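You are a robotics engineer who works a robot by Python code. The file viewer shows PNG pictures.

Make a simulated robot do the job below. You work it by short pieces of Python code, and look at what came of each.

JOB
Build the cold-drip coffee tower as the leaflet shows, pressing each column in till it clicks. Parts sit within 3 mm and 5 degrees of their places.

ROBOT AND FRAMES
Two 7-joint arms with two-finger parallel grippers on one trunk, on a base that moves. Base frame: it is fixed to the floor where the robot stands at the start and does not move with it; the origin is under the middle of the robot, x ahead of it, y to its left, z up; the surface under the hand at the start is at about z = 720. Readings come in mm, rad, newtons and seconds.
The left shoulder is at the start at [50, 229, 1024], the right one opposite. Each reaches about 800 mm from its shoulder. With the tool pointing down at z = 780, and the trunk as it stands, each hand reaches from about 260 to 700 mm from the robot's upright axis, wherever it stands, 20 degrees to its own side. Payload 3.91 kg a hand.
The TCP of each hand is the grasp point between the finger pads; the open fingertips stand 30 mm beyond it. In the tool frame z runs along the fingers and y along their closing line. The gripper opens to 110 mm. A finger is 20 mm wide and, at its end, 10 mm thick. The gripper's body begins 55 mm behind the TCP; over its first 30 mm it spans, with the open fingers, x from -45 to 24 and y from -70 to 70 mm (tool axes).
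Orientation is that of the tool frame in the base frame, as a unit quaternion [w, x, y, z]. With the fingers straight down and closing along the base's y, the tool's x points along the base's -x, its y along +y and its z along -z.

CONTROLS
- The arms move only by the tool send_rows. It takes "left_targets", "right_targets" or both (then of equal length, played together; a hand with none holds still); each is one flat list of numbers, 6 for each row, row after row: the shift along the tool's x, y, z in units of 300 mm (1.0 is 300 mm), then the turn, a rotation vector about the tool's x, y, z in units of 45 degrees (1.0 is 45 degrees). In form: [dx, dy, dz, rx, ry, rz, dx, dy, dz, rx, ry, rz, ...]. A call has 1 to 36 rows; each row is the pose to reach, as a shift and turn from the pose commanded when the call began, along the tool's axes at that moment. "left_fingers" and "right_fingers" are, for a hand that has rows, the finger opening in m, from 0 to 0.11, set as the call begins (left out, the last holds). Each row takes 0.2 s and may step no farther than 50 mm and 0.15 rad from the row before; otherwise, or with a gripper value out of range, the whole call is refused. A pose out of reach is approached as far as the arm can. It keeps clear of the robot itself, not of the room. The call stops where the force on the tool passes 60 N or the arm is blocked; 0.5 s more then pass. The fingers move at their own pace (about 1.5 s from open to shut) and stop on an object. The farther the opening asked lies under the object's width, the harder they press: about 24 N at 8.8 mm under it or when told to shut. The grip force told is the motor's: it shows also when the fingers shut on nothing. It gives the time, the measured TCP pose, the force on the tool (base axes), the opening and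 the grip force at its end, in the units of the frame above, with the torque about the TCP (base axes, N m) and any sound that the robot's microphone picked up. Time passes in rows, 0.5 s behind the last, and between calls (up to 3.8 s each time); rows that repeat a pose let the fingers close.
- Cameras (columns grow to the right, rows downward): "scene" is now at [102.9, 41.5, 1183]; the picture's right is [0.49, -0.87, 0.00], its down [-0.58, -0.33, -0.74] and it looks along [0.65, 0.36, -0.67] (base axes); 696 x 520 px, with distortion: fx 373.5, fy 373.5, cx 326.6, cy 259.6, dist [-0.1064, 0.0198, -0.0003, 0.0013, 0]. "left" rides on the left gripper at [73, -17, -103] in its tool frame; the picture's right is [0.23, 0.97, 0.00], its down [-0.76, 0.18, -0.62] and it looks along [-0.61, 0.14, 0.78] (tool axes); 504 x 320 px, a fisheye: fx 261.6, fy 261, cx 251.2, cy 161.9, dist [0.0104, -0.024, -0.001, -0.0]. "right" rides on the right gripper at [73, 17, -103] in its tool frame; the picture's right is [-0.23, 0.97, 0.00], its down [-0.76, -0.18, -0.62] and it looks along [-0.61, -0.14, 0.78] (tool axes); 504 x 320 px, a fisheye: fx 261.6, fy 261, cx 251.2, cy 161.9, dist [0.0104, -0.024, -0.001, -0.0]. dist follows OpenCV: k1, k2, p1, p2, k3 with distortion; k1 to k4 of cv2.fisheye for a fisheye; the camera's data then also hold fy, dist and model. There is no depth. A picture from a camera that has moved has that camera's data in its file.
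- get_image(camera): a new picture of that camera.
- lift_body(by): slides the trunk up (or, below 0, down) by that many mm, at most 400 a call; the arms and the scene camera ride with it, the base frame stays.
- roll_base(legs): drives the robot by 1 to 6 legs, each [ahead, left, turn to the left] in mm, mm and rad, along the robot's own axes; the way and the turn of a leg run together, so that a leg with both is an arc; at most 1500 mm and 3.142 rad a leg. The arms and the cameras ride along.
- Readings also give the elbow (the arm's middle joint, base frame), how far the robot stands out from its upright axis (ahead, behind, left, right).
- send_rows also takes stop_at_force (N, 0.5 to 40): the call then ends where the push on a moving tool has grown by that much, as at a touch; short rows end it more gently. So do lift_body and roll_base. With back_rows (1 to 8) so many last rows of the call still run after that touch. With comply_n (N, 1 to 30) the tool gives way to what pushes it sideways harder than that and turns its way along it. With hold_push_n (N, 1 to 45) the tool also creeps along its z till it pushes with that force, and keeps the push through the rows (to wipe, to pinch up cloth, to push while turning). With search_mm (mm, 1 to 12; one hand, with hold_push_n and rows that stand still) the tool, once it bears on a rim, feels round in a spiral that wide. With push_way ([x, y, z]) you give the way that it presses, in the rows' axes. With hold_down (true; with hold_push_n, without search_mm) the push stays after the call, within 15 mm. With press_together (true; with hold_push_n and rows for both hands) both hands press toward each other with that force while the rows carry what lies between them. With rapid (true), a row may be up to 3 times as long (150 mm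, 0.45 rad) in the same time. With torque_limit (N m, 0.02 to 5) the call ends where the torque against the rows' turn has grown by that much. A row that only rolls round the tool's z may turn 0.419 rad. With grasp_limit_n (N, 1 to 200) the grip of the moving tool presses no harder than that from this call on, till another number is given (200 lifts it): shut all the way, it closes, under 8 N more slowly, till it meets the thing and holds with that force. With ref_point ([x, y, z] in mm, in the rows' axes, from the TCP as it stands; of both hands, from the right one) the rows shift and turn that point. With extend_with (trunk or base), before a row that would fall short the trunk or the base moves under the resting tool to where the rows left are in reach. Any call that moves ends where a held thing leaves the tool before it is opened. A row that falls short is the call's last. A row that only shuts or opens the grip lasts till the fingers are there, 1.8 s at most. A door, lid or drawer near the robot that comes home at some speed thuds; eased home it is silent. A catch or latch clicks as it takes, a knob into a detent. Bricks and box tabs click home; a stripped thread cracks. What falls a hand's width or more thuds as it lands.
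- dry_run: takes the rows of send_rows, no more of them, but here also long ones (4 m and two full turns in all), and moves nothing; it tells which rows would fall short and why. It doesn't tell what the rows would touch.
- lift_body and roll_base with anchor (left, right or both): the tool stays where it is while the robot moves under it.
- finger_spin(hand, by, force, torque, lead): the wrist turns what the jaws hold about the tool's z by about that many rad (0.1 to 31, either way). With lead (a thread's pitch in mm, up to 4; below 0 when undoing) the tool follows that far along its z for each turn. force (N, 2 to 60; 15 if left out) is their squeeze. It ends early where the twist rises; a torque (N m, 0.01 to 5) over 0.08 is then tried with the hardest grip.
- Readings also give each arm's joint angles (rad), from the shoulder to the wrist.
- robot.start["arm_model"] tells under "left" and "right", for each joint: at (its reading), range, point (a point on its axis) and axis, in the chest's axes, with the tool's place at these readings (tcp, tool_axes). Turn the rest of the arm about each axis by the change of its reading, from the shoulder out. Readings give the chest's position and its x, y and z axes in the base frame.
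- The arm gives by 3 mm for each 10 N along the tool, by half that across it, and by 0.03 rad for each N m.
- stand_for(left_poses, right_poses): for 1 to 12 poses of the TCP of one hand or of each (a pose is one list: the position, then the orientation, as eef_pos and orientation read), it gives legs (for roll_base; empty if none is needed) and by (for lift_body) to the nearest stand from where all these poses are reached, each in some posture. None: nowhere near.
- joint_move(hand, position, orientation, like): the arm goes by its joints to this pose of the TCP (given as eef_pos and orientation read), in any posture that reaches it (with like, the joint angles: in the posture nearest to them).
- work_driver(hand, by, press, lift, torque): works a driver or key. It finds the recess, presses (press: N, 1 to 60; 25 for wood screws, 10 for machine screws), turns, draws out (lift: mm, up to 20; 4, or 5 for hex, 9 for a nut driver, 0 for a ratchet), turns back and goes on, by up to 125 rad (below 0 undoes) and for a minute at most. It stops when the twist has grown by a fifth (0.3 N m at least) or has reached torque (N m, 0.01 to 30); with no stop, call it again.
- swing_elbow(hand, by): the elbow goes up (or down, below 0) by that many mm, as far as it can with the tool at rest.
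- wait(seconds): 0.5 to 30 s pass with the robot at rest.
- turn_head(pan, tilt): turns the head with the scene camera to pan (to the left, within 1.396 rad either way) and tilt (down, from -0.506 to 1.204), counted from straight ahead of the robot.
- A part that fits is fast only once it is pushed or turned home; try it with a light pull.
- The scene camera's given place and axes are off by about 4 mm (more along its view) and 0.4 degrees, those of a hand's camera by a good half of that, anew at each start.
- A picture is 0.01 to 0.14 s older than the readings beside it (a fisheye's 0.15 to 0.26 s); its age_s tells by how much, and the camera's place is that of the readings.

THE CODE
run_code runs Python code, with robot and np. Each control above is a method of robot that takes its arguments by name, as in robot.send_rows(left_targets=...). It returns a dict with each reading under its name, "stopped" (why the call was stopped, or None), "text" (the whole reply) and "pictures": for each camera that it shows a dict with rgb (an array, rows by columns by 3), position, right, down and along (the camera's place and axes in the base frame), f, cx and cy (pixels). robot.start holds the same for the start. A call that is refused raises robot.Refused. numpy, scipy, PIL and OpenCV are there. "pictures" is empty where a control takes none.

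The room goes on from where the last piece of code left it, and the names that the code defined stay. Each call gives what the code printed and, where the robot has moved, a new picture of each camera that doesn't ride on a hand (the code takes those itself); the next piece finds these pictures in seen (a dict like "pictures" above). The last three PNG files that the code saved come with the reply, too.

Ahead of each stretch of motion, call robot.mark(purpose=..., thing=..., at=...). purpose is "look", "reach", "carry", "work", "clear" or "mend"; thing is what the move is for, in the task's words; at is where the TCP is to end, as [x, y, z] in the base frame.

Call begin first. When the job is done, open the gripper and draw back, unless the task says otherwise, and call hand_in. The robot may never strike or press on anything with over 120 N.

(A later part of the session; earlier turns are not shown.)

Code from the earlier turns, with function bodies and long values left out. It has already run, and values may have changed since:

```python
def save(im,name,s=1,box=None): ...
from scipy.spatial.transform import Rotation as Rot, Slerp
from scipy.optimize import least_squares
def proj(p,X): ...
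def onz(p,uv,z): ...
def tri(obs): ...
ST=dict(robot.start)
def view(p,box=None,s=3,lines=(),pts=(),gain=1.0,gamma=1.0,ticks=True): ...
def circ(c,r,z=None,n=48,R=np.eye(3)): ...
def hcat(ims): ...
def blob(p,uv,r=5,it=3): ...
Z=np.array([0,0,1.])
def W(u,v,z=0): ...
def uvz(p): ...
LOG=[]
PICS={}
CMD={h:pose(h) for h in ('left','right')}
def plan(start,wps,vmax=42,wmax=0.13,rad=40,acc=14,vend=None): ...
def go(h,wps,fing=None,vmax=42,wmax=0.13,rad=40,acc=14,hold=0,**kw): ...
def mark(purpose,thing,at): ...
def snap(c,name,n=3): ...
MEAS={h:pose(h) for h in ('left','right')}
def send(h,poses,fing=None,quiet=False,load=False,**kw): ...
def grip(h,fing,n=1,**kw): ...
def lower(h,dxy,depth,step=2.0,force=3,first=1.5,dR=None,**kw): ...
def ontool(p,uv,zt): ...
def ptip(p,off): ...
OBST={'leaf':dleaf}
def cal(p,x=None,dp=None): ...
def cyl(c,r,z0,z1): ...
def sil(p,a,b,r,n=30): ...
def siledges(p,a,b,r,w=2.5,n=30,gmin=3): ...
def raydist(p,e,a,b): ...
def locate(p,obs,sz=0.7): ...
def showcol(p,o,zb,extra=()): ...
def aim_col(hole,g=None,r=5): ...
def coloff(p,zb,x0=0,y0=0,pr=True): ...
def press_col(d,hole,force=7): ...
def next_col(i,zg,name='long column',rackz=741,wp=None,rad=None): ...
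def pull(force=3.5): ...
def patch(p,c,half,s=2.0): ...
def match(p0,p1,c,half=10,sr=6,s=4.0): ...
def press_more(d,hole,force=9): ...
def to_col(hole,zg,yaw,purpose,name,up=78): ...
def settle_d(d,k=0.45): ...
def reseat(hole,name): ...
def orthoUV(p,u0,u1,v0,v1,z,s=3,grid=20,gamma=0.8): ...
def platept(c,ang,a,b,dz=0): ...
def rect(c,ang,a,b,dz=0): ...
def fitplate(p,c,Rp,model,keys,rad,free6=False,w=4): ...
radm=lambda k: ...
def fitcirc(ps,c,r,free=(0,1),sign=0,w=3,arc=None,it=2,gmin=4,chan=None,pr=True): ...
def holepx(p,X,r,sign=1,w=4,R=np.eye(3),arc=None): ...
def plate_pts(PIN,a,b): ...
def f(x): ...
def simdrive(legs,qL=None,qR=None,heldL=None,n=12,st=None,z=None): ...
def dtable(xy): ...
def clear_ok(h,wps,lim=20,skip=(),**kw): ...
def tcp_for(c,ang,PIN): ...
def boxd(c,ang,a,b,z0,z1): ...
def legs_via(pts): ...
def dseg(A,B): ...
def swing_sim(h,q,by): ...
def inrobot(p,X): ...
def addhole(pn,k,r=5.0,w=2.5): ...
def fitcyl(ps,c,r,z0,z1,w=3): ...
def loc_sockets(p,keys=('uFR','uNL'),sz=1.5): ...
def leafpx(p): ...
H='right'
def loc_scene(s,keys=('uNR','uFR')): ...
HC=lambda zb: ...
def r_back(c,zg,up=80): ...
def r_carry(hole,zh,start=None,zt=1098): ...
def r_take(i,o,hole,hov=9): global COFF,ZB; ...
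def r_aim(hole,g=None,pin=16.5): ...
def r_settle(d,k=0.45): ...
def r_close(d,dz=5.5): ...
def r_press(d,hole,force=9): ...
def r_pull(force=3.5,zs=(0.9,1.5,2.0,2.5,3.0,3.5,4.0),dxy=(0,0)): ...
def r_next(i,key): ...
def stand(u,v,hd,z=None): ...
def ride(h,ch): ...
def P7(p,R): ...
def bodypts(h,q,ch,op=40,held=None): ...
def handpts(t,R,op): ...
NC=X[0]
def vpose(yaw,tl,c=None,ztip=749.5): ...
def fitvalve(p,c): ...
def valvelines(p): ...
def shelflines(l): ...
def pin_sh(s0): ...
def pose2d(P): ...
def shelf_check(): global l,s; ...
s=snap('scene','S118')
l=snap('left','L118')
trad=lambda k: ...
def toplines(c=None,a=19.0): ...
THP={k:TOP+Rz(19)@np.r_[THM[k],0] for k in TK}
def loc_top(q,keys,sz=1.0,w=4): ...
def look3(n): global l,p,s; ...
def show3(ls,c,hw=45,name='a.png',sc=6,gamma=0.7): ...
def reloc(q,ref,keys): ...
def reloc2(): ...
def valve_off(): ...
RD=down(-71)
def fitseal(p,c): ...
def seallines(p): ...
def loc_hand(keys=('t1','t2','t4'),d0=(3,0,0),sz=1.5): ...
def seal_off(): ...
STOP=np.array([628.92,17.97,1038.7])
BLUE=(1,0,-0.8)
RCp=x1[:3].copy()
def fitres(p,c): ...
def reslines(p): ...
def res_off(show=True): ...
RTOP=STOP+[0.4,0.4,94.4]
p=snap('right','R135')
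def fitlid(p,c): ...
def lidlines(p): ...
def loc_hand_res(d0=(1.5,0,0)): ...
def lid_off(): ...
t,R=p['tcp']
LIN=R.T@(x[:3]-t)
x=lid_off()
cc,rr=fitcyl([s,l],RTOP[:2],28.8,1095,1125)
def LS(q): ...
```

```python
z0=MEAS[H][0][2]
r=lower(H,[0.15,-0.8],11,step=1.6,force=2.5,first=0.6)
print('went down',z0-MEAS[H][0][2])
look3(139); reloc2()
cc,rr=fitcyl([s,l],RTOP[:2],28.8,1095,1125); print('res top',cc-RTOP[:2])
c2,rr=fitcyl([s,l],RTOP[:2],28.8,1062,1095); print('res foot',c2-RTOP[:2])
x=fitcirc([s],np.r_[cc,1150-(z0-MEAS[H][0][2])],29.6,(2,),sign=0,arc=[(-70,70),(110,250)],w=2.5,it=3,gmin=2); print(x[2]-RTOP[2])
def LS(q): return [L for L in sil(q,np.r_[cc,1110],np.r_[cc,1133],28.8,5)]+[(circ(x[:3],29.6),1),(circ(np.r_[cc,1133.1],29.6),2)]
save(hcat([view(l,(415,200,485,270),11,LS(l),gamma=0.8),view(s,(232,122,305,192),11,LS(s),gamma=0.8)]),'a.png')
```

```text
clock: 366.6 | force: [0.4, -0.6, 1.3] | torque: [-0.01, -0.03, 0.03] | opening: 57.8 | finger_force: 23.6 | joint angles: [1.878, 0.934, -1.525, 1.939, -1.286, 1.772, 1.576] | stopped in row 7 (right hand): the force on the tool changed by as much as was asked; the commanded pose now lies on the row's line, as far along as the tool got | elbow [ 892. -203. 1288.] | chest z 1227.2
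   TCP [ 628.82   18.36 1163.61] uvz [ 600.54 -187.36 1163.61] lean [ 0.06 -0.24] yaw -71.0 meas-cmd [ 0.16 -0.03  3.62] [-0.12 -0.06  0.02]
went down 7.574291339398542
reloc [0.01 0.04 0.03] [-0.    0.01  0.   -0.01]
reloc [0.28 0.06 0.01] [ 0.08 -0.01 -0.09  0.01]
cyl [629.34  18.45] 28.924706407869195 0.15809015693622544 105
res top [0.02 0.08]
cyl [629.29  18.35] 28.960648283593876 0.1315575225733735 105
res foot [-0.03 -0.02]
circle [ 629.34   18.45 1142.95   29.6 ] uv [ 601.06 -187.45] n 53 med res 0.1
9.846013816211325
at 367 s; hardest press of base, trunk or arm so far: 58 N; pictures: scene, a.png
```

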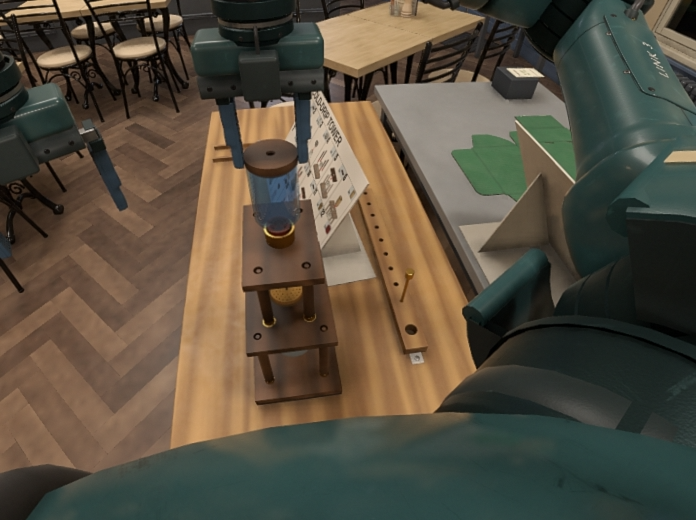

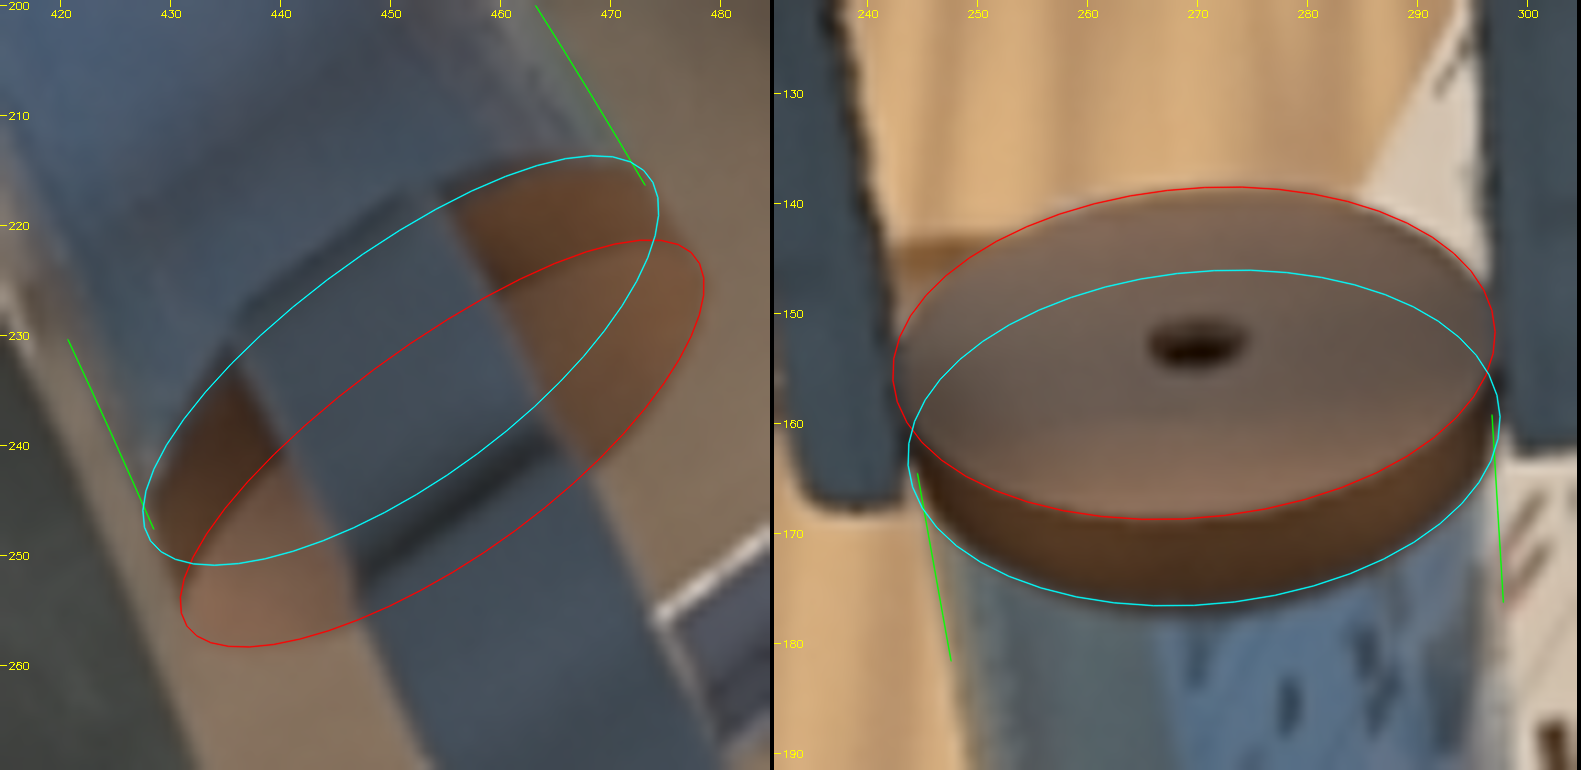

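```python
OBST['reserv']=cyl(STOP,29.6,1039,1143)
pc,Rc=CMD[H]; NCh=NC+[-1,0,0]
wp1=[(pc+Z*22,RD),pc+Z*42,W(760,-150,1195),(np.r_[NCh[:2],1020],RD),(np.r_[NCh[:2],878],RD)]
rads=[0,18,80,50]
assert clear_ok(H,wp1,8,skip=('fing-reserv',),op=72,rad=rads)
mark('clear','lid',pc+Z*40)
grip(H,72); assert ST['right_opening']>68
mark('reach','needle',np.r_[NCh[:2],856.5])
ps=plan(CMD[H],wp1,42,0.13,rads,14)
# the fingers may only narrow once they are clear of the lid
print([np.round(uvz(q[0])) for q in ps[:6]])
r=go(H,wp1,rad=rads,hold=1); assert not r['stopped']
look3(140); reloc2()
cc,rr=fitcyl([s,l],RTOP[:2],28.8,1095,1125); print('res top',cc-RTOP[:2])
xl=fitcirc([s,l],np.r_[cc,1143],29.6,(0,1,2),sign=0,arc=(100,260),w=2,it=3,gmin=2); print(xl[:3]-RTOP)
save(hcat([view(s,(225,125,325,255),6,[circ(xl[:3],29.6),circ(xl[:3],4.9)],gamma=0.8),view(l,(385,140,504,270),6,[circ(xl[:3],29.6),circ(xl[:3],4.9)],gamma=0.8)]),'b.png')
ls=[circ(NC,7.2),(circ(NC-Z*14,7.2),1),(circ(np.r_[NC[:2],741],2.5),2)]
save(hcat([view(p,(215,40,290,140),8,ls,gamma=0.8),view(s,(390,260,425,310),16,ls,gamma=0.8)]),'a.png')
```

```text
dry 16 every row is in reach
   clearance [('fing-needle', (27, 15)), ('body-leaf', (57, 13)), ('cam-leaf', (64, 15)), ('neck-leaf', (70, 15))] joint margin [1.01 0.94 0.6  0.47 1.11 0.07 1.42]
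clock: 367.1 | force: [0.1, 0.1, 0.4] | mean force: [0.15, 0.02, 0.06] | torque: [-0.02, 0.0, 0.02] | opening: 71.7 | finger_force: 0.0 | joint angles: [1.878, 0.934, -1.527, 1.939, -1.286, 1.772, 1.576] | elbow [ 892. -203. 1288.] | chest z 1227.2
   TCP [ 628.78   18.37 1163.56] uvz [ 600.51 -187.35 1163.56] lean [ 0.07 -0.23] yaw -71.0 meas-cmd [-0.03  0.   -0.05] [ 0.   -0.01  0.01]
[array([ 601., -187., 1171.]), array([ 601., -187., 1191.]), array([ 621., -182., 1204.]), array([ 660., -173., 1202.]), array([ 698., -164., 1198.]), array([ 734., -156., 1186.])]
clock: 370.8 | force: [0.4, 0.1, 1.2] | torque: [0.0, 0.03, 0.04] | opening: 71.7 | finger_force: 0.1 | joint angles: [1.29, 1.494, -1.81, 1.873, -1.763, 1.084, 0.965] | elbow [1030. -297. 1210.] | chest z 1227.2
   TCP [823.44 145.24 877.16] uvz [ 825.86 -130.76  877.16] lean [-0.11  0.13] yaw -70.9 meas-cmd [ 0.37  1.22 -0.84] [0.13 0.11 0.07]
reloc [0.01 0.02 0.02] [-0.    0.01  0.   -0.01]
reloc [0.34 0.07 0.02] [ 0.04  0.02 -0.04 -0.02]
cyl [629.37  18.45] 28.988684963865047 0.13323408668468595 102
res top [0.05 0.08]
circle [ 629.69   18.15 1143.43   29.6 ] uv [ 601.29 -187.85] n 61 med res 0.2
[ 0.37 -0.22 10.33]
at 371 s; hardest press of base, trunk or arm so far: 58 N; pictures: scene, b.png, a.png
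```

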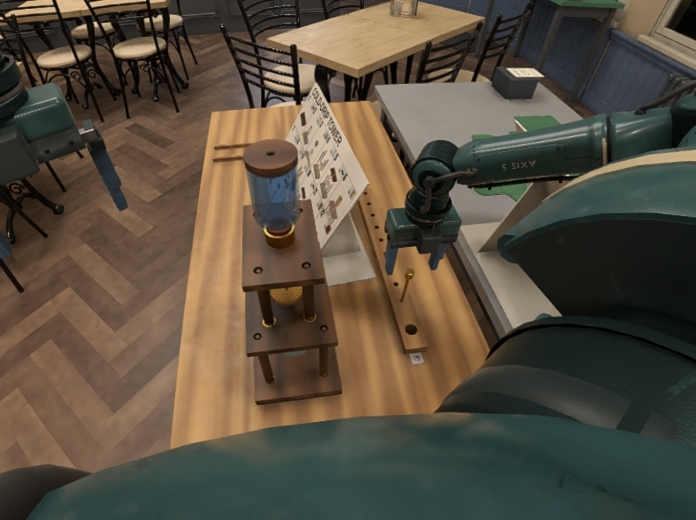

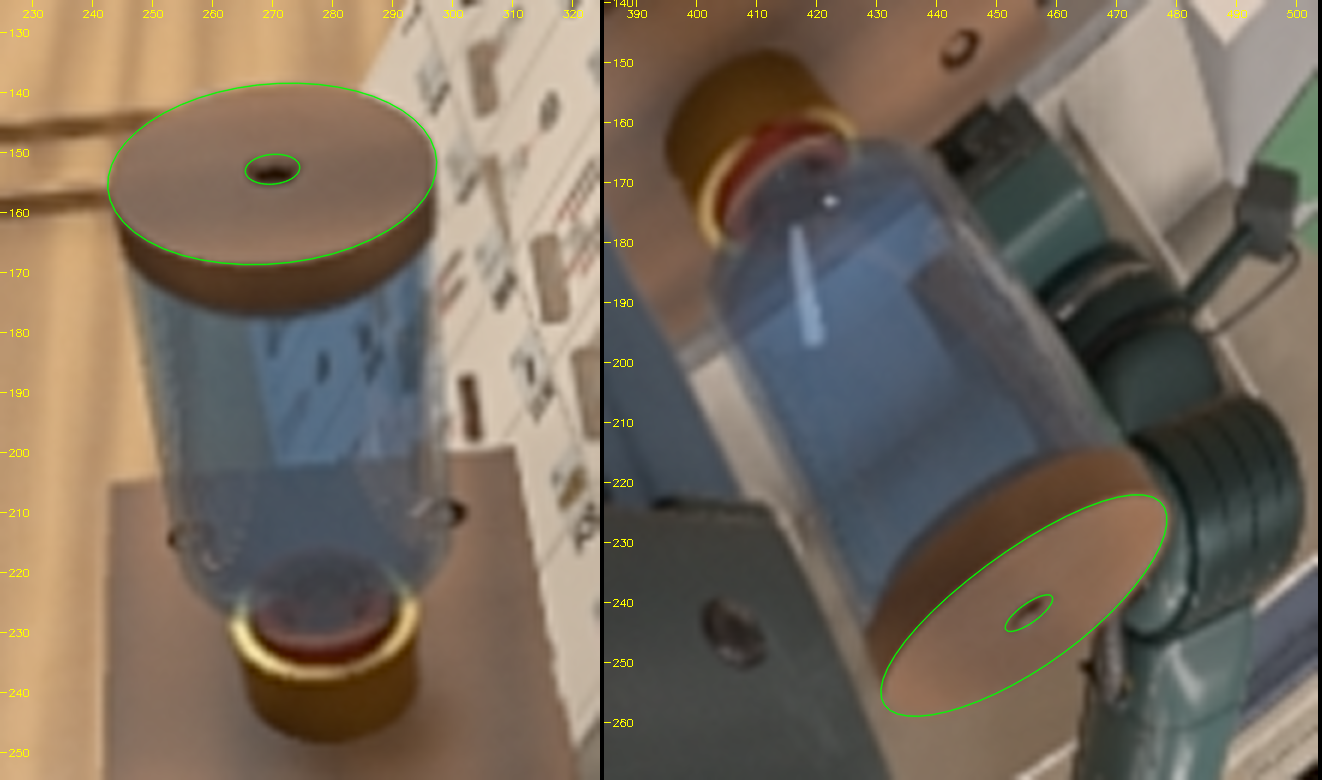

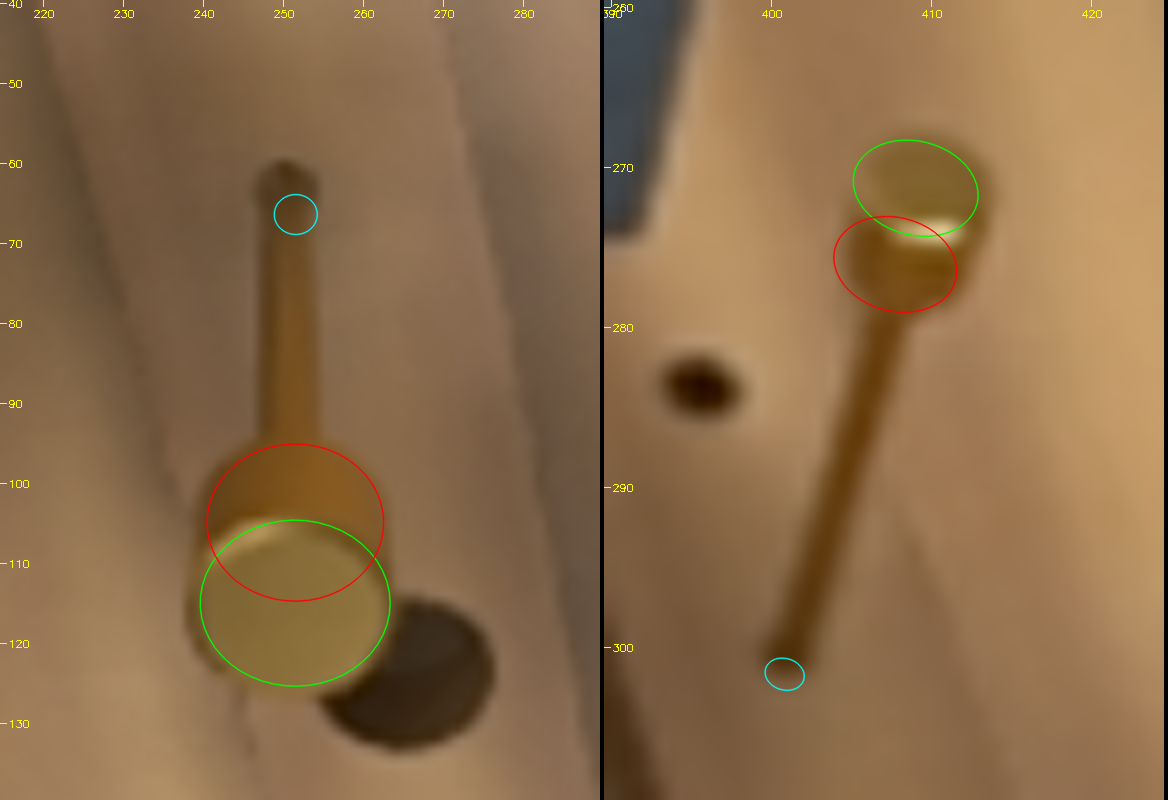

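```python
LTOP=np.array([629.6,18.2,1143.3])
cal(s,None,np.zeros(3))
kt=fitcirc([p],NC,7,(0,1,3),sign=0,arc=(100,260),w=2.5,it=3,gmin=2)
ft=onz(p,(250.3,63.5),741); print('foot',ft, 'scene',onz(s,(401.0,300.6),741))
locate(s,[(ft,np.array((401.0,300.6))),(onz(p,blob(p,(264.5,123.5),11),741)*0+np.r_[RCp[:2],741],blob(s,proj(s,np.r_[RCp[:2],741]),8))],0.7)
X=tri([(p,(250.7,115.3)),(s,(409.55,271.0))]); print(X); KT=X[0]
ax=(KT-ft)/np.linalg.norm(KT-ft); print('lean',np.degrees(ax[:2]))
assert 835<KT[2]<842
gp=KT-ax*5.7
d=gp-ptip(p,[0,-0.7,24.3]); e=MEAS[H][0]-LOG[-1]['cmd'][1][0]
pc,Rc=CMD[H]; tg=pc+d+0.4*e; print(d,tg)
r=go(H,[np.r_[tg[:2],pc[2]-7],tg],fing=28,vmax=8,acc=5,rad=3,hold=1); assert not r['stopped']
p=snap('right','R141'); t,R=p['tcp']
ls=[circ(t+R@[0,-0.7,18.6],7),(circ(t+R@[0,-0.7,32.6],8),1)]
save(view(p,(205,50,295,160),8,ls,gamma=0.8),'a.png')
```

```text
circle [823.52 143.22 838.48   7.8 ] uv [ 825.28 -132.69] n 31 med res 0.1
foot [822.69 146.7  741.  ] scene [824.61 148.45 741.  ]
locate dp [-2.09 -1.25 -0.21] res [ 0.08  0.15 -0.09 -0.12]
(array([823.38, 144.34, 839.37]), [array([-0.4, -0.1]), array([0.1, 0. ])])
lean [ 0.4  -1.37]
[  0.47  -0.73 -18.45] [823.87 144.39 858.79]
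clock: 371.9 | force: [-0.3, 0.7, 0.3] | torque: [0.01, 0.01, 0.01] | opening: 28.7 | finger_force: 0.1 | joint angles: [1.255, 1.468, -1.827, 1.843, -1.778, 1.033, 0.976] | elbow [1026. -294. 1207.] | chest z 1227.2
   TCP [822.8  143.59 860.03] uvz [ 824.72 -132.11  860.03] lean [-0.07  0.18] yaw -71.0 meas-cmd [-1.07 -0.8   1.24] [ 0.12  0.02 -0.01]
at 372 s; hardest press of base, trunk or arm so far: 58 N; pictures: scene, a.png
```

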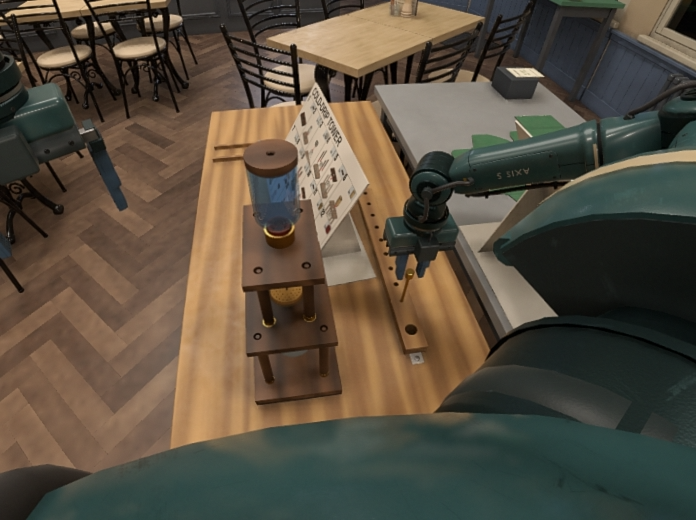

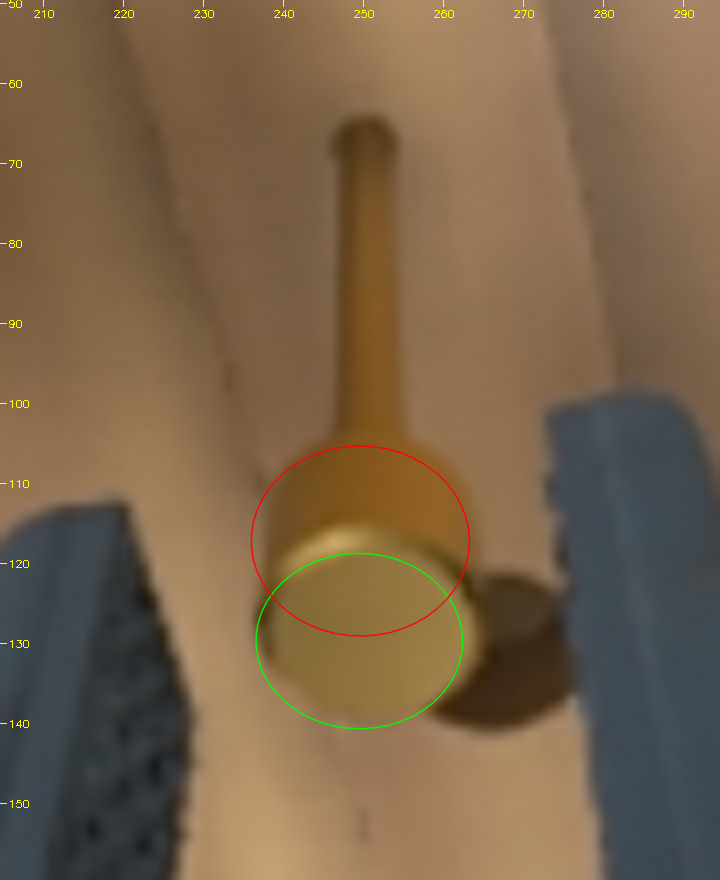

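```python
pc,Rc=CMD[H]
send(H,[(pc+Rc@[0,0.1,0.4],Rc)]*3,0,load=True)
assert 13<ST['right_opening']<18
g=snap('right','R142'); s=snap('scene','S142'); t,R=g['tcp']
cal(s,None,PICS['S140']['dp'])
zk=(t[2]+MEAS[H][0][2])/2-KT[2]
kt=fitcirc([g],t+R@[0,-0.7,zk],7.8,(0,1),sign=0,arc=[(130,230),(-50,50)],w=2,it=3,gmin=2); print(zk,R.T@(kt[:3]-t))
print('foot',R.T@(ft-t),proj(g,ft))
save(hcat([view(g,(215,50,285,160),8,[circ(kt[:3],7.8),(circ(ft,3.7),2)],gamma=0.8),view(g,(215,50,285,160),8,[],gamma=0.8)]),'a.png')
```

```text
clock: 373.1 | force: [-0.7, 1.2, 0.2] | mean force: [0.15, -0.13, -0.31] | torque: [0.0, 0.0, 0.0] | opening: 14.6 | finger_force: 23.8 | joint angles: [1.255, 1.468, -1.827, 1.843, -1.778, 1.033, 0.976] | elbow [1026. -294. 1207.] | chest z 1227.2
   TCP [822.86 143.6  860.02] uvz [ 824.78 -132.12  860.02] lean [-0.06  0.19] yaw -71.0 meas-cmd [-0.75 -0.56  1.22] [ 0.09 -0.   -0.01]
circle [821.73 142.14 839.48   7.8 ] uv [ 823.24 -133.14] n 29 med res 0.17
20.764938525399657 [-1.17 -1.   20.76]
foot [  2.49   1.38 119.25] [251.74  67.09]
at 373 s; hardest press of base, trunk or arm so far: 58 N; pictures: scene, a.png
```

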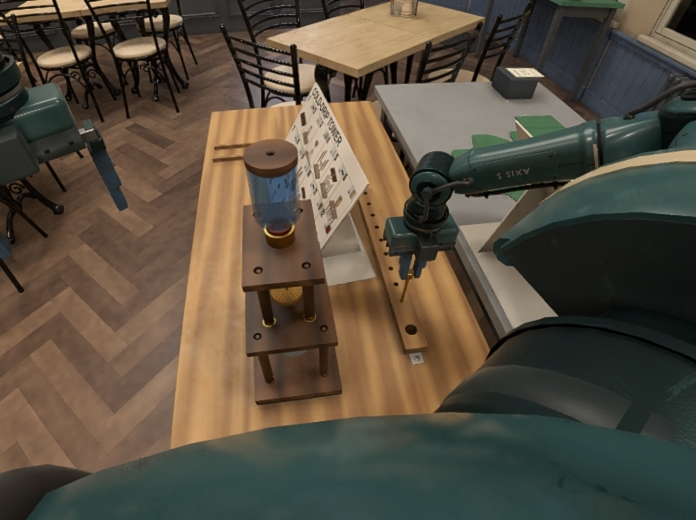

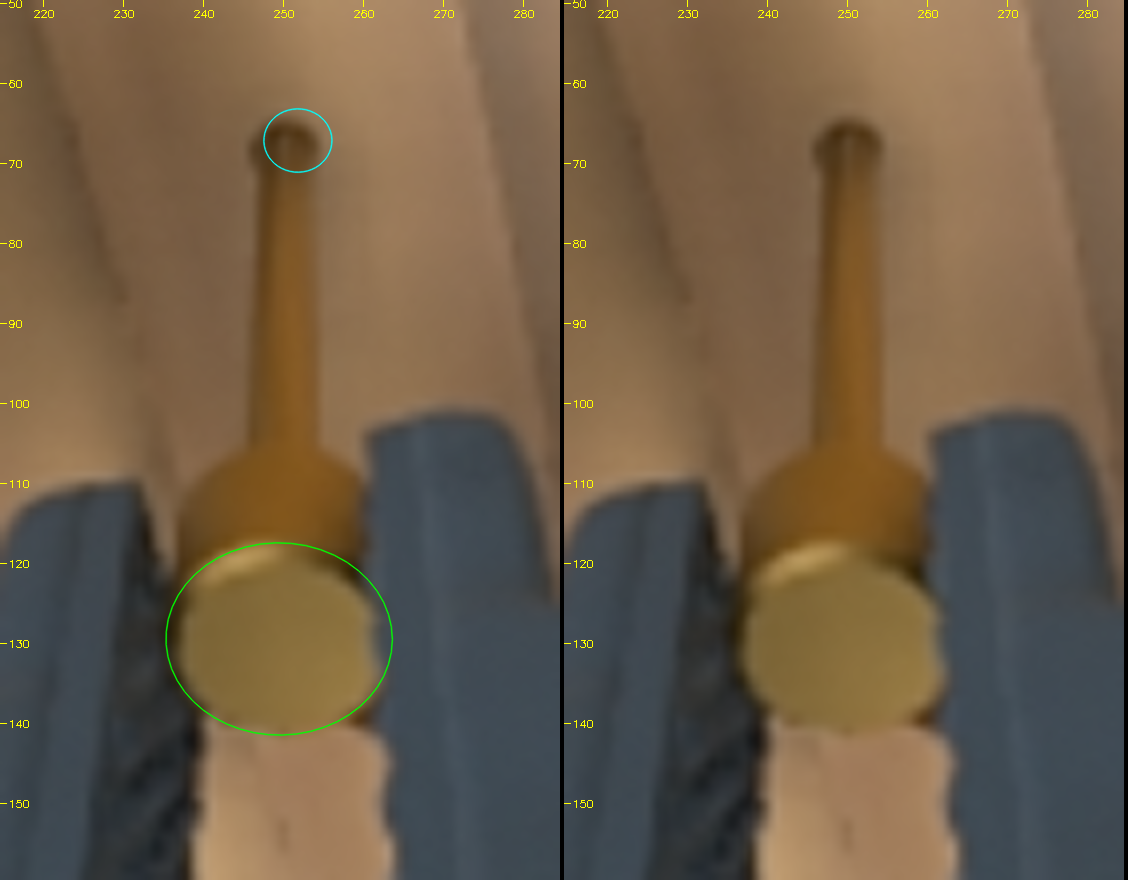

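```python
NK=R.T@(kt[:3]-t); NFt=ontool(g,(250.3,68.4),119.1); NA=(NFt-NK)/np.linalg.norm(NFt-NK); print(NK,NFt,np.degrees(NA[:2]))
NA=np.array([NA[0],NA[1]*0.5,1.]); NA/=np.linalg.norm(NA)
def plumb(R0,a):
    w=R0@a; k=np.cross(w,-Z); return Rot.from_rotvec(k/np.linalg.norm(k)*np.arcsin(np.linalg.norm(k))).as_matrix()@R0
RN=plumb(RD,NA); print(RN@NA)
NT=NK+NA*118.5
OBST.pop('needle')
pc,Rc=CMD[H]
tt=LTOP+[-1.2,0,9]-RN@NT
wp=[(pc+Z*35,Rc),(np.r_[pc[:2],1220],RN),W(730,-165,1318),np.r_[tt[:2],1318],(tt,RN)]
rads=[0,90,60,20]
HN=([NK+NA*z for z in np.linspace(20,116,12)],2.7)
assert clear_ok(H,wp,4,skip=('held-table','held-rackbar'),op=15,held=HN,rad=rads,acc=11)
mark('carry','needle',tt-Z*112)
r=go(H,wp,rad=rads,hold=1,acc=11); assert not r['stopped']
look3(143); reloc2()
def nlines(p):
    t,R=p['tcp']; return [(np.linspace(t+R@NK,t+R@NT,6),1),(circ(t+R@NT,2.5),1)]
show3([circ(LTOP,4.9),circ(LTOP,29.6)]+nlines(p),LTOP+Z*15,hw=36,sc=7.5)
save(hcat([view(s,(215,0,315,190),5,[],gamma=0.8),view(p,(190,0,310,160),6,[],gamma=0.8)]),'b.png')
```

```text
[-1.17 -1.   20.76] [  1.62  -0.1  119.1 ] [1.62 0.52]
[ 0.  0. -1.]
dry 19 every row is in reach
   clearance [('held-reserv', (9, 18)), ('body-leaf', (58, 0)), ('cam-leaf', (65, 0)), ('neck-leaf', (70, 0))] joint margin [0.7  0.93 0.74 0.5  1.09 0.   1.51]
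clock: 378.1 | force: [0.5, 0.1, -0.5] | torque: [-0.01, 0.0, 0.01] | opening: 14.6 | finger_force: 24.2 | joint angles: [2.522, 0.749, -2.044, 1.658, -0.869, 1.751, 1.347] | elbow [ 882. -262. 1415.] | chest z 1227.6
   TCP [ 627.82   19.81 1292.41] uvz [ 600.07 -185.67 1292.41] lean [ 0.34 -1.42] yaw -71.0 meas-cmd [-1.04 -0.41  0.9 ] [ 0.2  -0.06 -0.04]
reloc [ 0.07 -0.09  0.06] [-0.02  0.04  0.02 -0.04]
reloc [0.41 0.01 0.02] [ 0.06  0.02 -0.07 -0.01]
at 378 s; hardest press of base, trunk or arm so far: 58 N; pictures: scene, a.png, b.png
```

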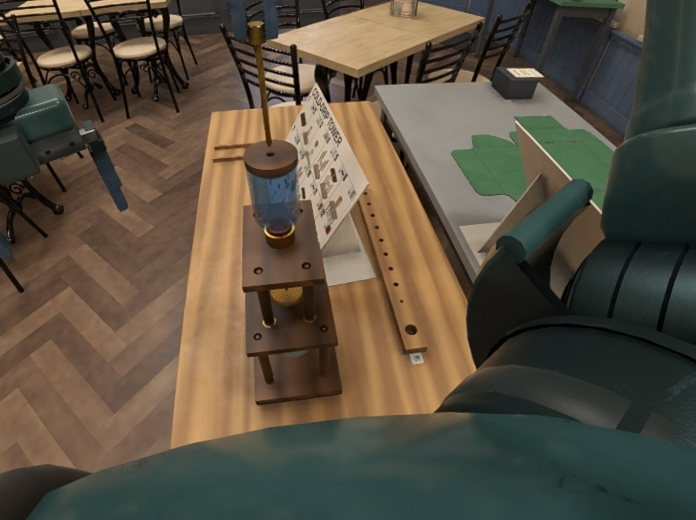

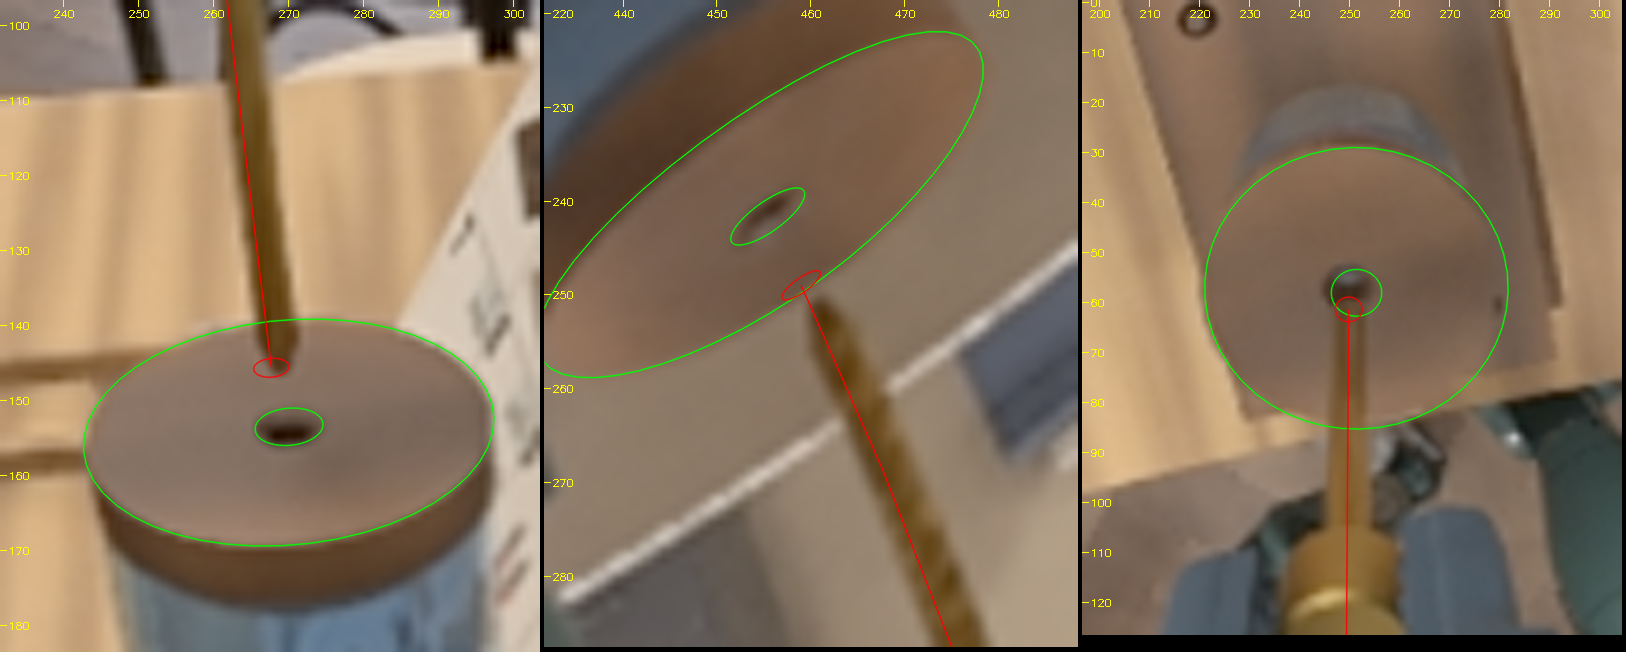

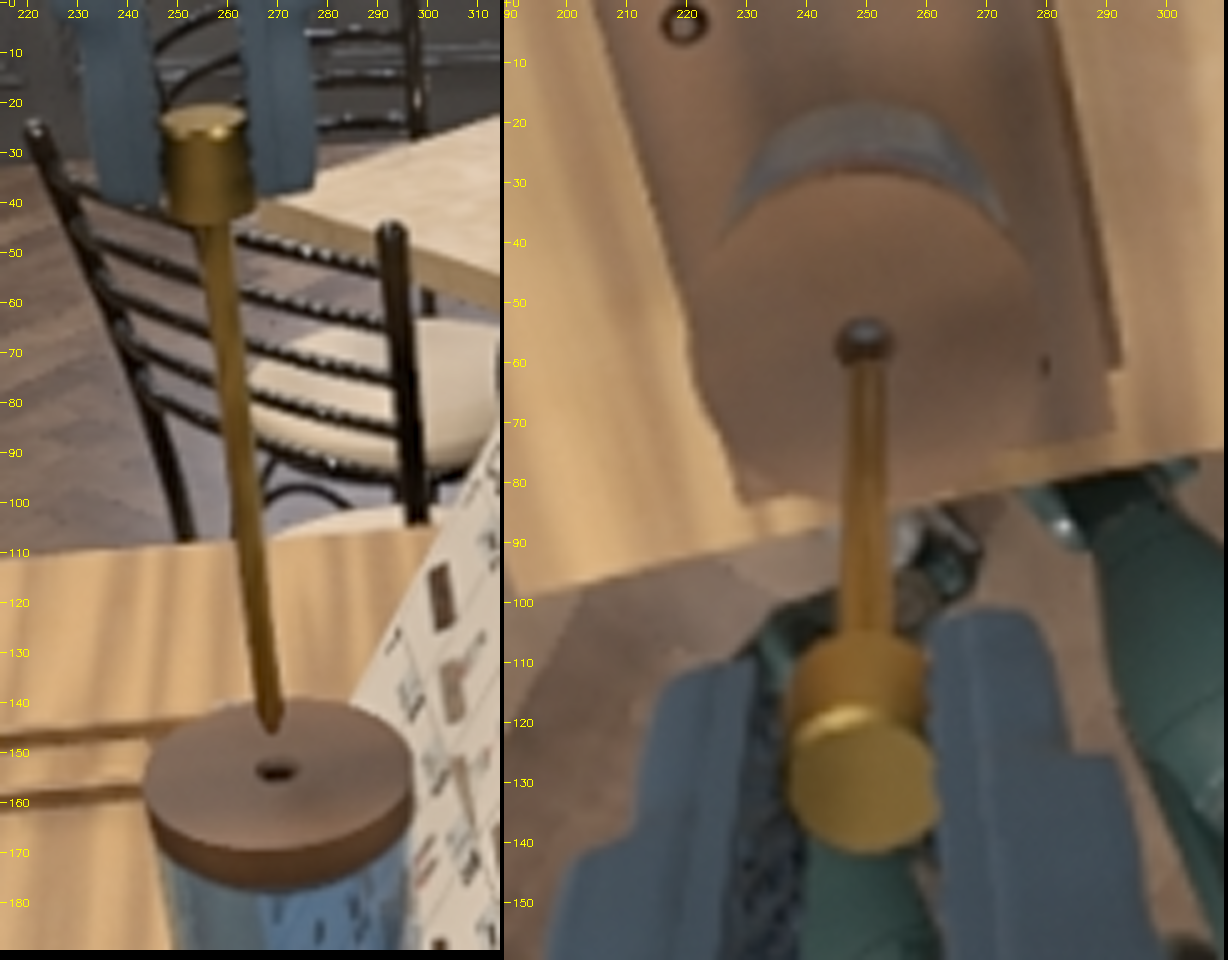

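```python
def fit_needle(z0,z1,c0,r=2.6,cams=None):
    cams=[s,l] if cams is None else cams
    v=np.r_[c0[:2],c0[:2]].astype(float)
    for it in range(3):
        E=[siledges(q,np.r_[v[:2],z0],np.r_[v[2:],z1],r,w=2.5 if it==0 else 1.5,gmin=3,n=40) for q in cams]
        def f(y): return np.concatenate([raydist(q,e,np.r_[y[:2],z0],np.r_[y[2:4],z1])-y[4] for q,ee in zip(cams,E) for e in ee if len(e)])
        r_=least_squares(f,np.r_[v,r],loss='cauchy',f_scale=0.3); v=r_.x[:4]; r=r_.x[4]
    sl=(v[2:]-v[:2])/(z1-z0); at=v[:2]+sl*(LTOP[2]-z0)
    print('needle at lid',at-LTOP[:2],'lean deg',np.degrees(sl),'r',r,'res',np.median(np.abs(r_.fun)),len(r_.fun)); return at,sl
print(proj(l,np.r_[LTOP[:2],1220]))
at,sl=fit_needle(1163,1220,LTOP+[0,0.7,0])
X=tri([(s,(269.0,146.5)),(l,(460.5,250.3))]); print('tip',X[0]-LTOP,X[1])
hx=fitcirc([s,l],LTOP,29.6,(0,1,2),sign=0,arc=(100,260),w=2,it=3,gmin=2); print('lid',hx[:3]-LTOP)
hs=fitcirc([s],LTOP,4.9,(0,1),sign=1,arc=[(-110,110)],w=1.5,it=3,gmin=2); print('hole s',hs[:3]-LTOP)
hp=fitcirc([p],LTOP,4.9,(0,1),sign=1,arc=[(-120,120)],w=2.5,it=3,gmin=2); t,R=p['tcp']; print('hole by hand - tip',hp[:3]-(t+R@NT))
L=np.array([np.r_[at+sl*(z-LTOP[2]),z] for z in np.linspace(1143.3,1260,8)])
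save(hcat([view(s,(240,20,300,175),6,[(L,1),circ(LTOP,4.9)],gamma=0.8),view(l,(430,220,504,320),9,[(L,1),circ(LTOP,4.9)],gamma=0.8)]),'a.png')
```

```text
[481.7  306.63]
needle at lid [-0.52  0.63] lean deg [-0.11  0.05] r 2.7982539387390295 res 0.09921969592531399 155
tip [ 0.14  0.19 10.15] [array([ 0.3, -1.4]), array([-1.1, -0.7])]
circle [ 629.57   18.17 1143.53   29.6 ] uv [ 601.19 -187.78] n 60 med res 0.21
lid [-0.03 -0.03  0.23]
circle [ 629.55   18.44 1143.3     4.9 ] uv [ 601.26 -187.53] n 40 med res 0.05
hole s [-0.05  0.24  0.  ]
circle [ 627.77   19.26 1143.3     4.9 ] uv [ 599.84 -186.17] n 48 med res 0.1
hole by hand - tip [-0.36  1.47 -9.8 ]
at 378 s; hardest press of base, trunk or arm so far: 58 N; pictures: a.png
```

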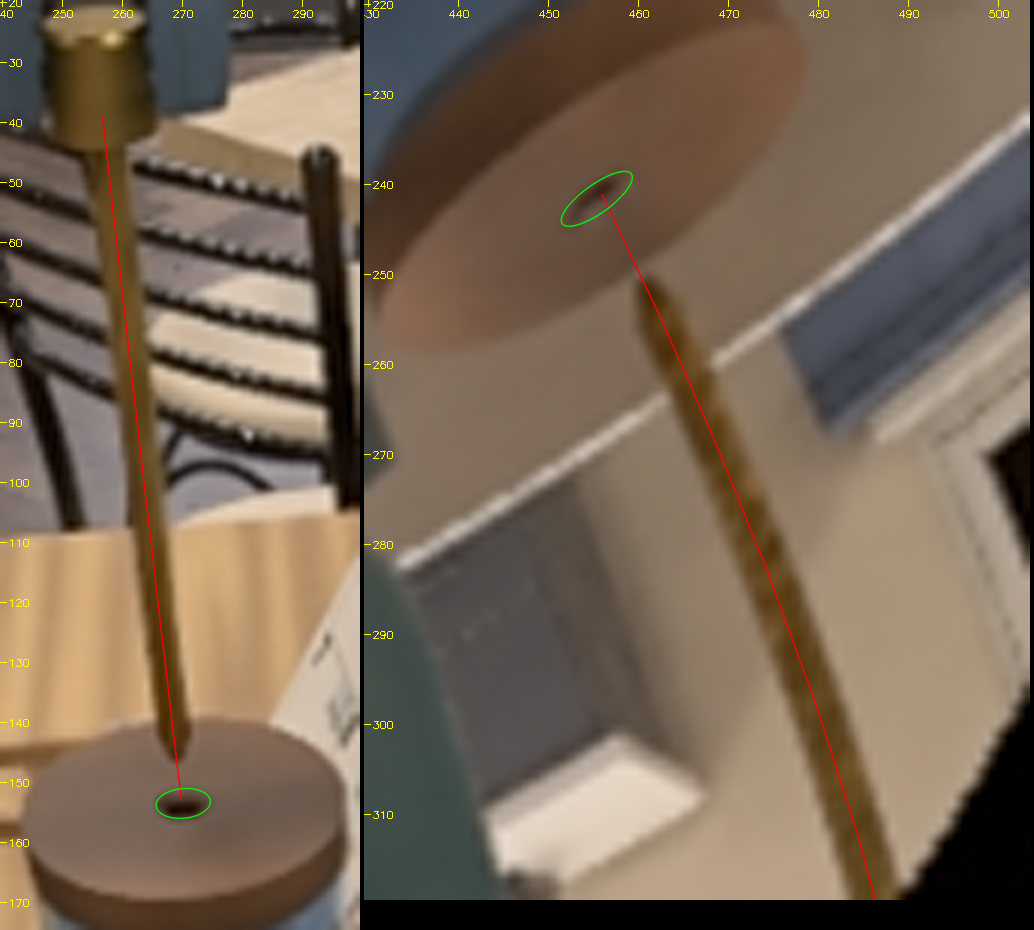

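```python
pc,Rc=CMD[H]; z0n=MEAS[H][0][2]
zs=np.r_[2,5,8,10.5,13,15.5,18,21,25,np.arange(30,61,5)]
r=send(H,[(pc+np.r_[np.array([0.05,-0.65])+np.array([-0.45,0.8])*z/115,-z],Rc) for z in zs],stop_at_force=2.5)
print('went down',z0n-MEAS[H][0][2])
look3(144); reloc2()
at,sl=fit_needle(1150,1190,LTOP)
hx=fitcirc([s,l],LTOP,29.6,(0,1,2),sign=0,arc=[(100,165),(195,260)],w=2,it=3,gmin=2); print('lid',hx[:3]-LTOP)
cc,rr=fitcyl([s,l],RTOP[:2],28.8,1095,1125); print('res top',cc-RTOP[:2])
save(hcat([view(s,(225,70,325,255),5,[circ(LTOP,29.6)],gamma=0.8),view(l,(385,140,504,320),5,[circ(LTOP,29.6)],gamma=0.8)]),'a.png')
```

```text
clock: 381.9 | force: [-0.3, -0.9, -0.1] | torque: [-0.01, 0.01, -0.01] | opening: 14.6 | finger_force: 24.2 | joint angles: [2.464, 0.806, -2.1, 1.805, -0.944, 1.614, 1.388] | elbow [ 893. -250. 1398.] | chest z 1227.4
   TCP [ 628.72   19.84 1231.17] uvz [ 600.92 -185.94 1231.17] lean [ 0.39 -1.49] yaw -71.1 meas-cmd [ 0.3  -0.05 -0.57] [ 0.08 -0.1  -0.11]
went down 61.245847457819764
reloc [ 0.01 -0.02  0.11] [-0.02  0.01  0.03 -0.02]
reloc [0.58 0.07 0.12] [ 0.07  0.01 -0.07 -0.01]
needle at lid [0.75 1.24] lean deg [-0.36  0.  ] r 2.8291326578931812 res 0.10246187372836091 160
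circle [ 629.74   18.68 1143.34   29.6 ] uv [ 601.51 -187.36] n 50 med res 0.1
lid [0.14 0.48 0.04]
cyl [628.49  18.53] 28.211830333140217 0.27211753300594954 122
res top [-0.83  0.16]
at 382 s; hardest press of base, trunk or arm so far: 58 N; pictures: scene, a.png
```

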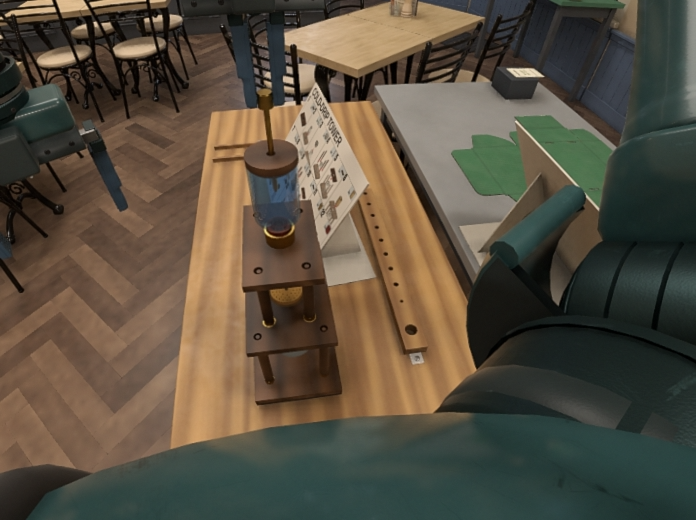

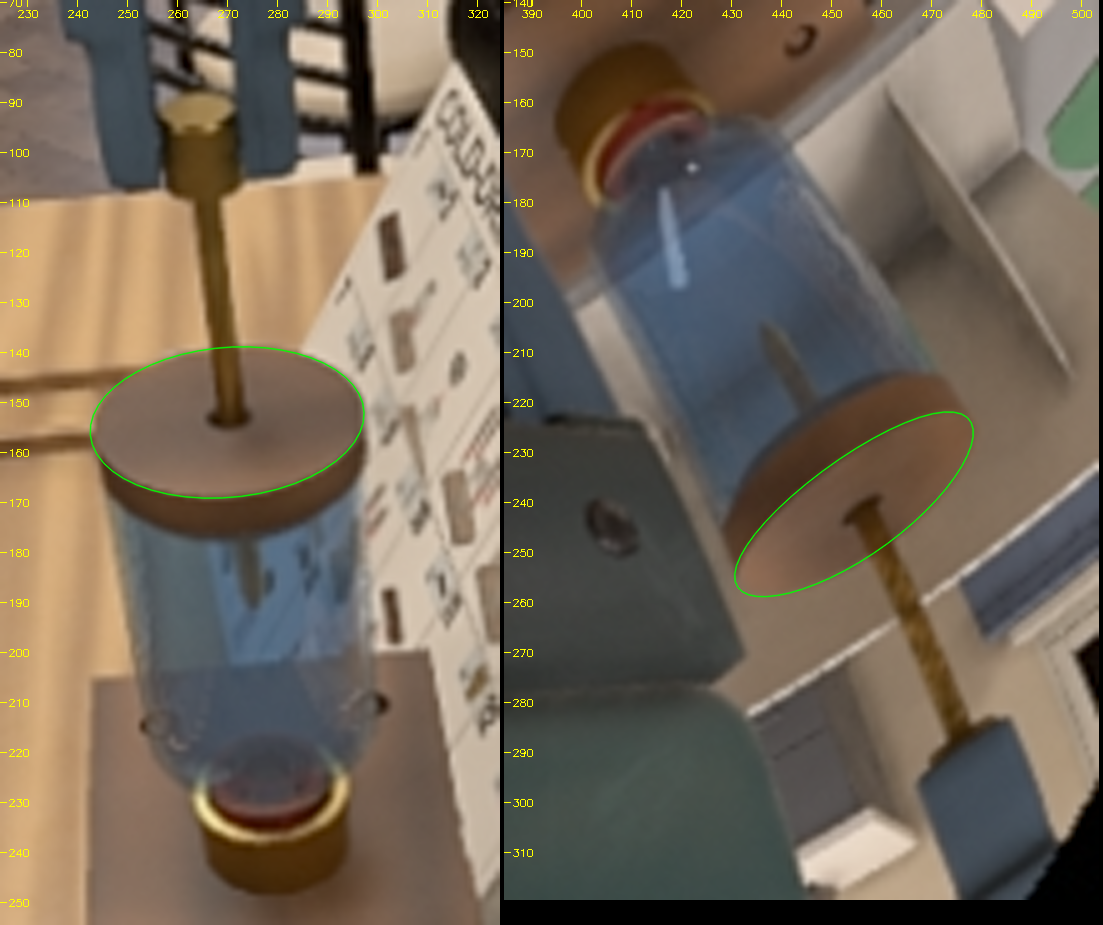

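```python
pc,Rc=CMD[H]
zs=np.r_[2.5,np.arange(7,43,5),45.5,48.5,51,53,55,57,59]
r=send(H,[(pc+np.r_[np.array([-0.55,-1.0])+np.array([0.15,0])*z/55,-z],Rc) for z in zs],stop_at_force=2.5)
print('went down',z0n-MEAS[H][0][2])
look3(145); reloc2()
hx=fitcirc([s,l],LTOP,29.6,(0,1,2),sign=0,arc=[(-60,60),(100,125),(235,260)],w=1.5,it=3,gmin=2); print('lid',hx[:3]-LTOP)
save(hcat([view(s,(225,110,325,255),6,[circ(LTOP,29.6),(circ(LTOP,7.5),1)],gamma=0.8),view(l,(385,140,504,285),6,[circ(LTOP,29.6),(circ(LTOP,7.5),1)],gamma=0.8)]),'a.png')
save(view(p,(190,50,310,170),7,[],gamma=0.8),'b.png')
```

```text
clock: 385.5 | force: [0.2, 0.0, 0.5] | torque: [0.01, 0.01, -0.01] | opening: 14.6 | finger_force: 24.2 | joint angles: [2.382, 0.84, -2.135, 1.902, -1.033, 1.499, 1.428] | stopped in row 16 (right hand): the force on the tool changed by as much as was asked; the commanded pose now lies on the row's line, as far along as the tool got | elbow [ 894. -241. 1380.] | chest z 1227.3
   TCP [ 627.11   18.22 1177.19] uvz [ 598.87 -186.94 1177.19] lean [ 0.34 -1.46] yaw -71.1 meas-cmd [-0.98 -0.66  4.57] [ 0.09 -0.02 -0.03]
went down 115.21980181074014
reloc [ 0.08 -0.02  0.05] [-0.01  0.01  0.02 -0.01]
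reloc [ 0.35  0.01 -0.02] [ 0.07  0.01 -0.08 -0.01]
circle [ 629.28   17.61 1143.39   29.6 ] uv [ 600.73 -188.22] n 67 med res 0.2
lid [-0.32 -0.59  0.09]
at 385 s; hardest press of base, trunk or arm so far: 58 N; pictures: scene, a.png, b.png
```

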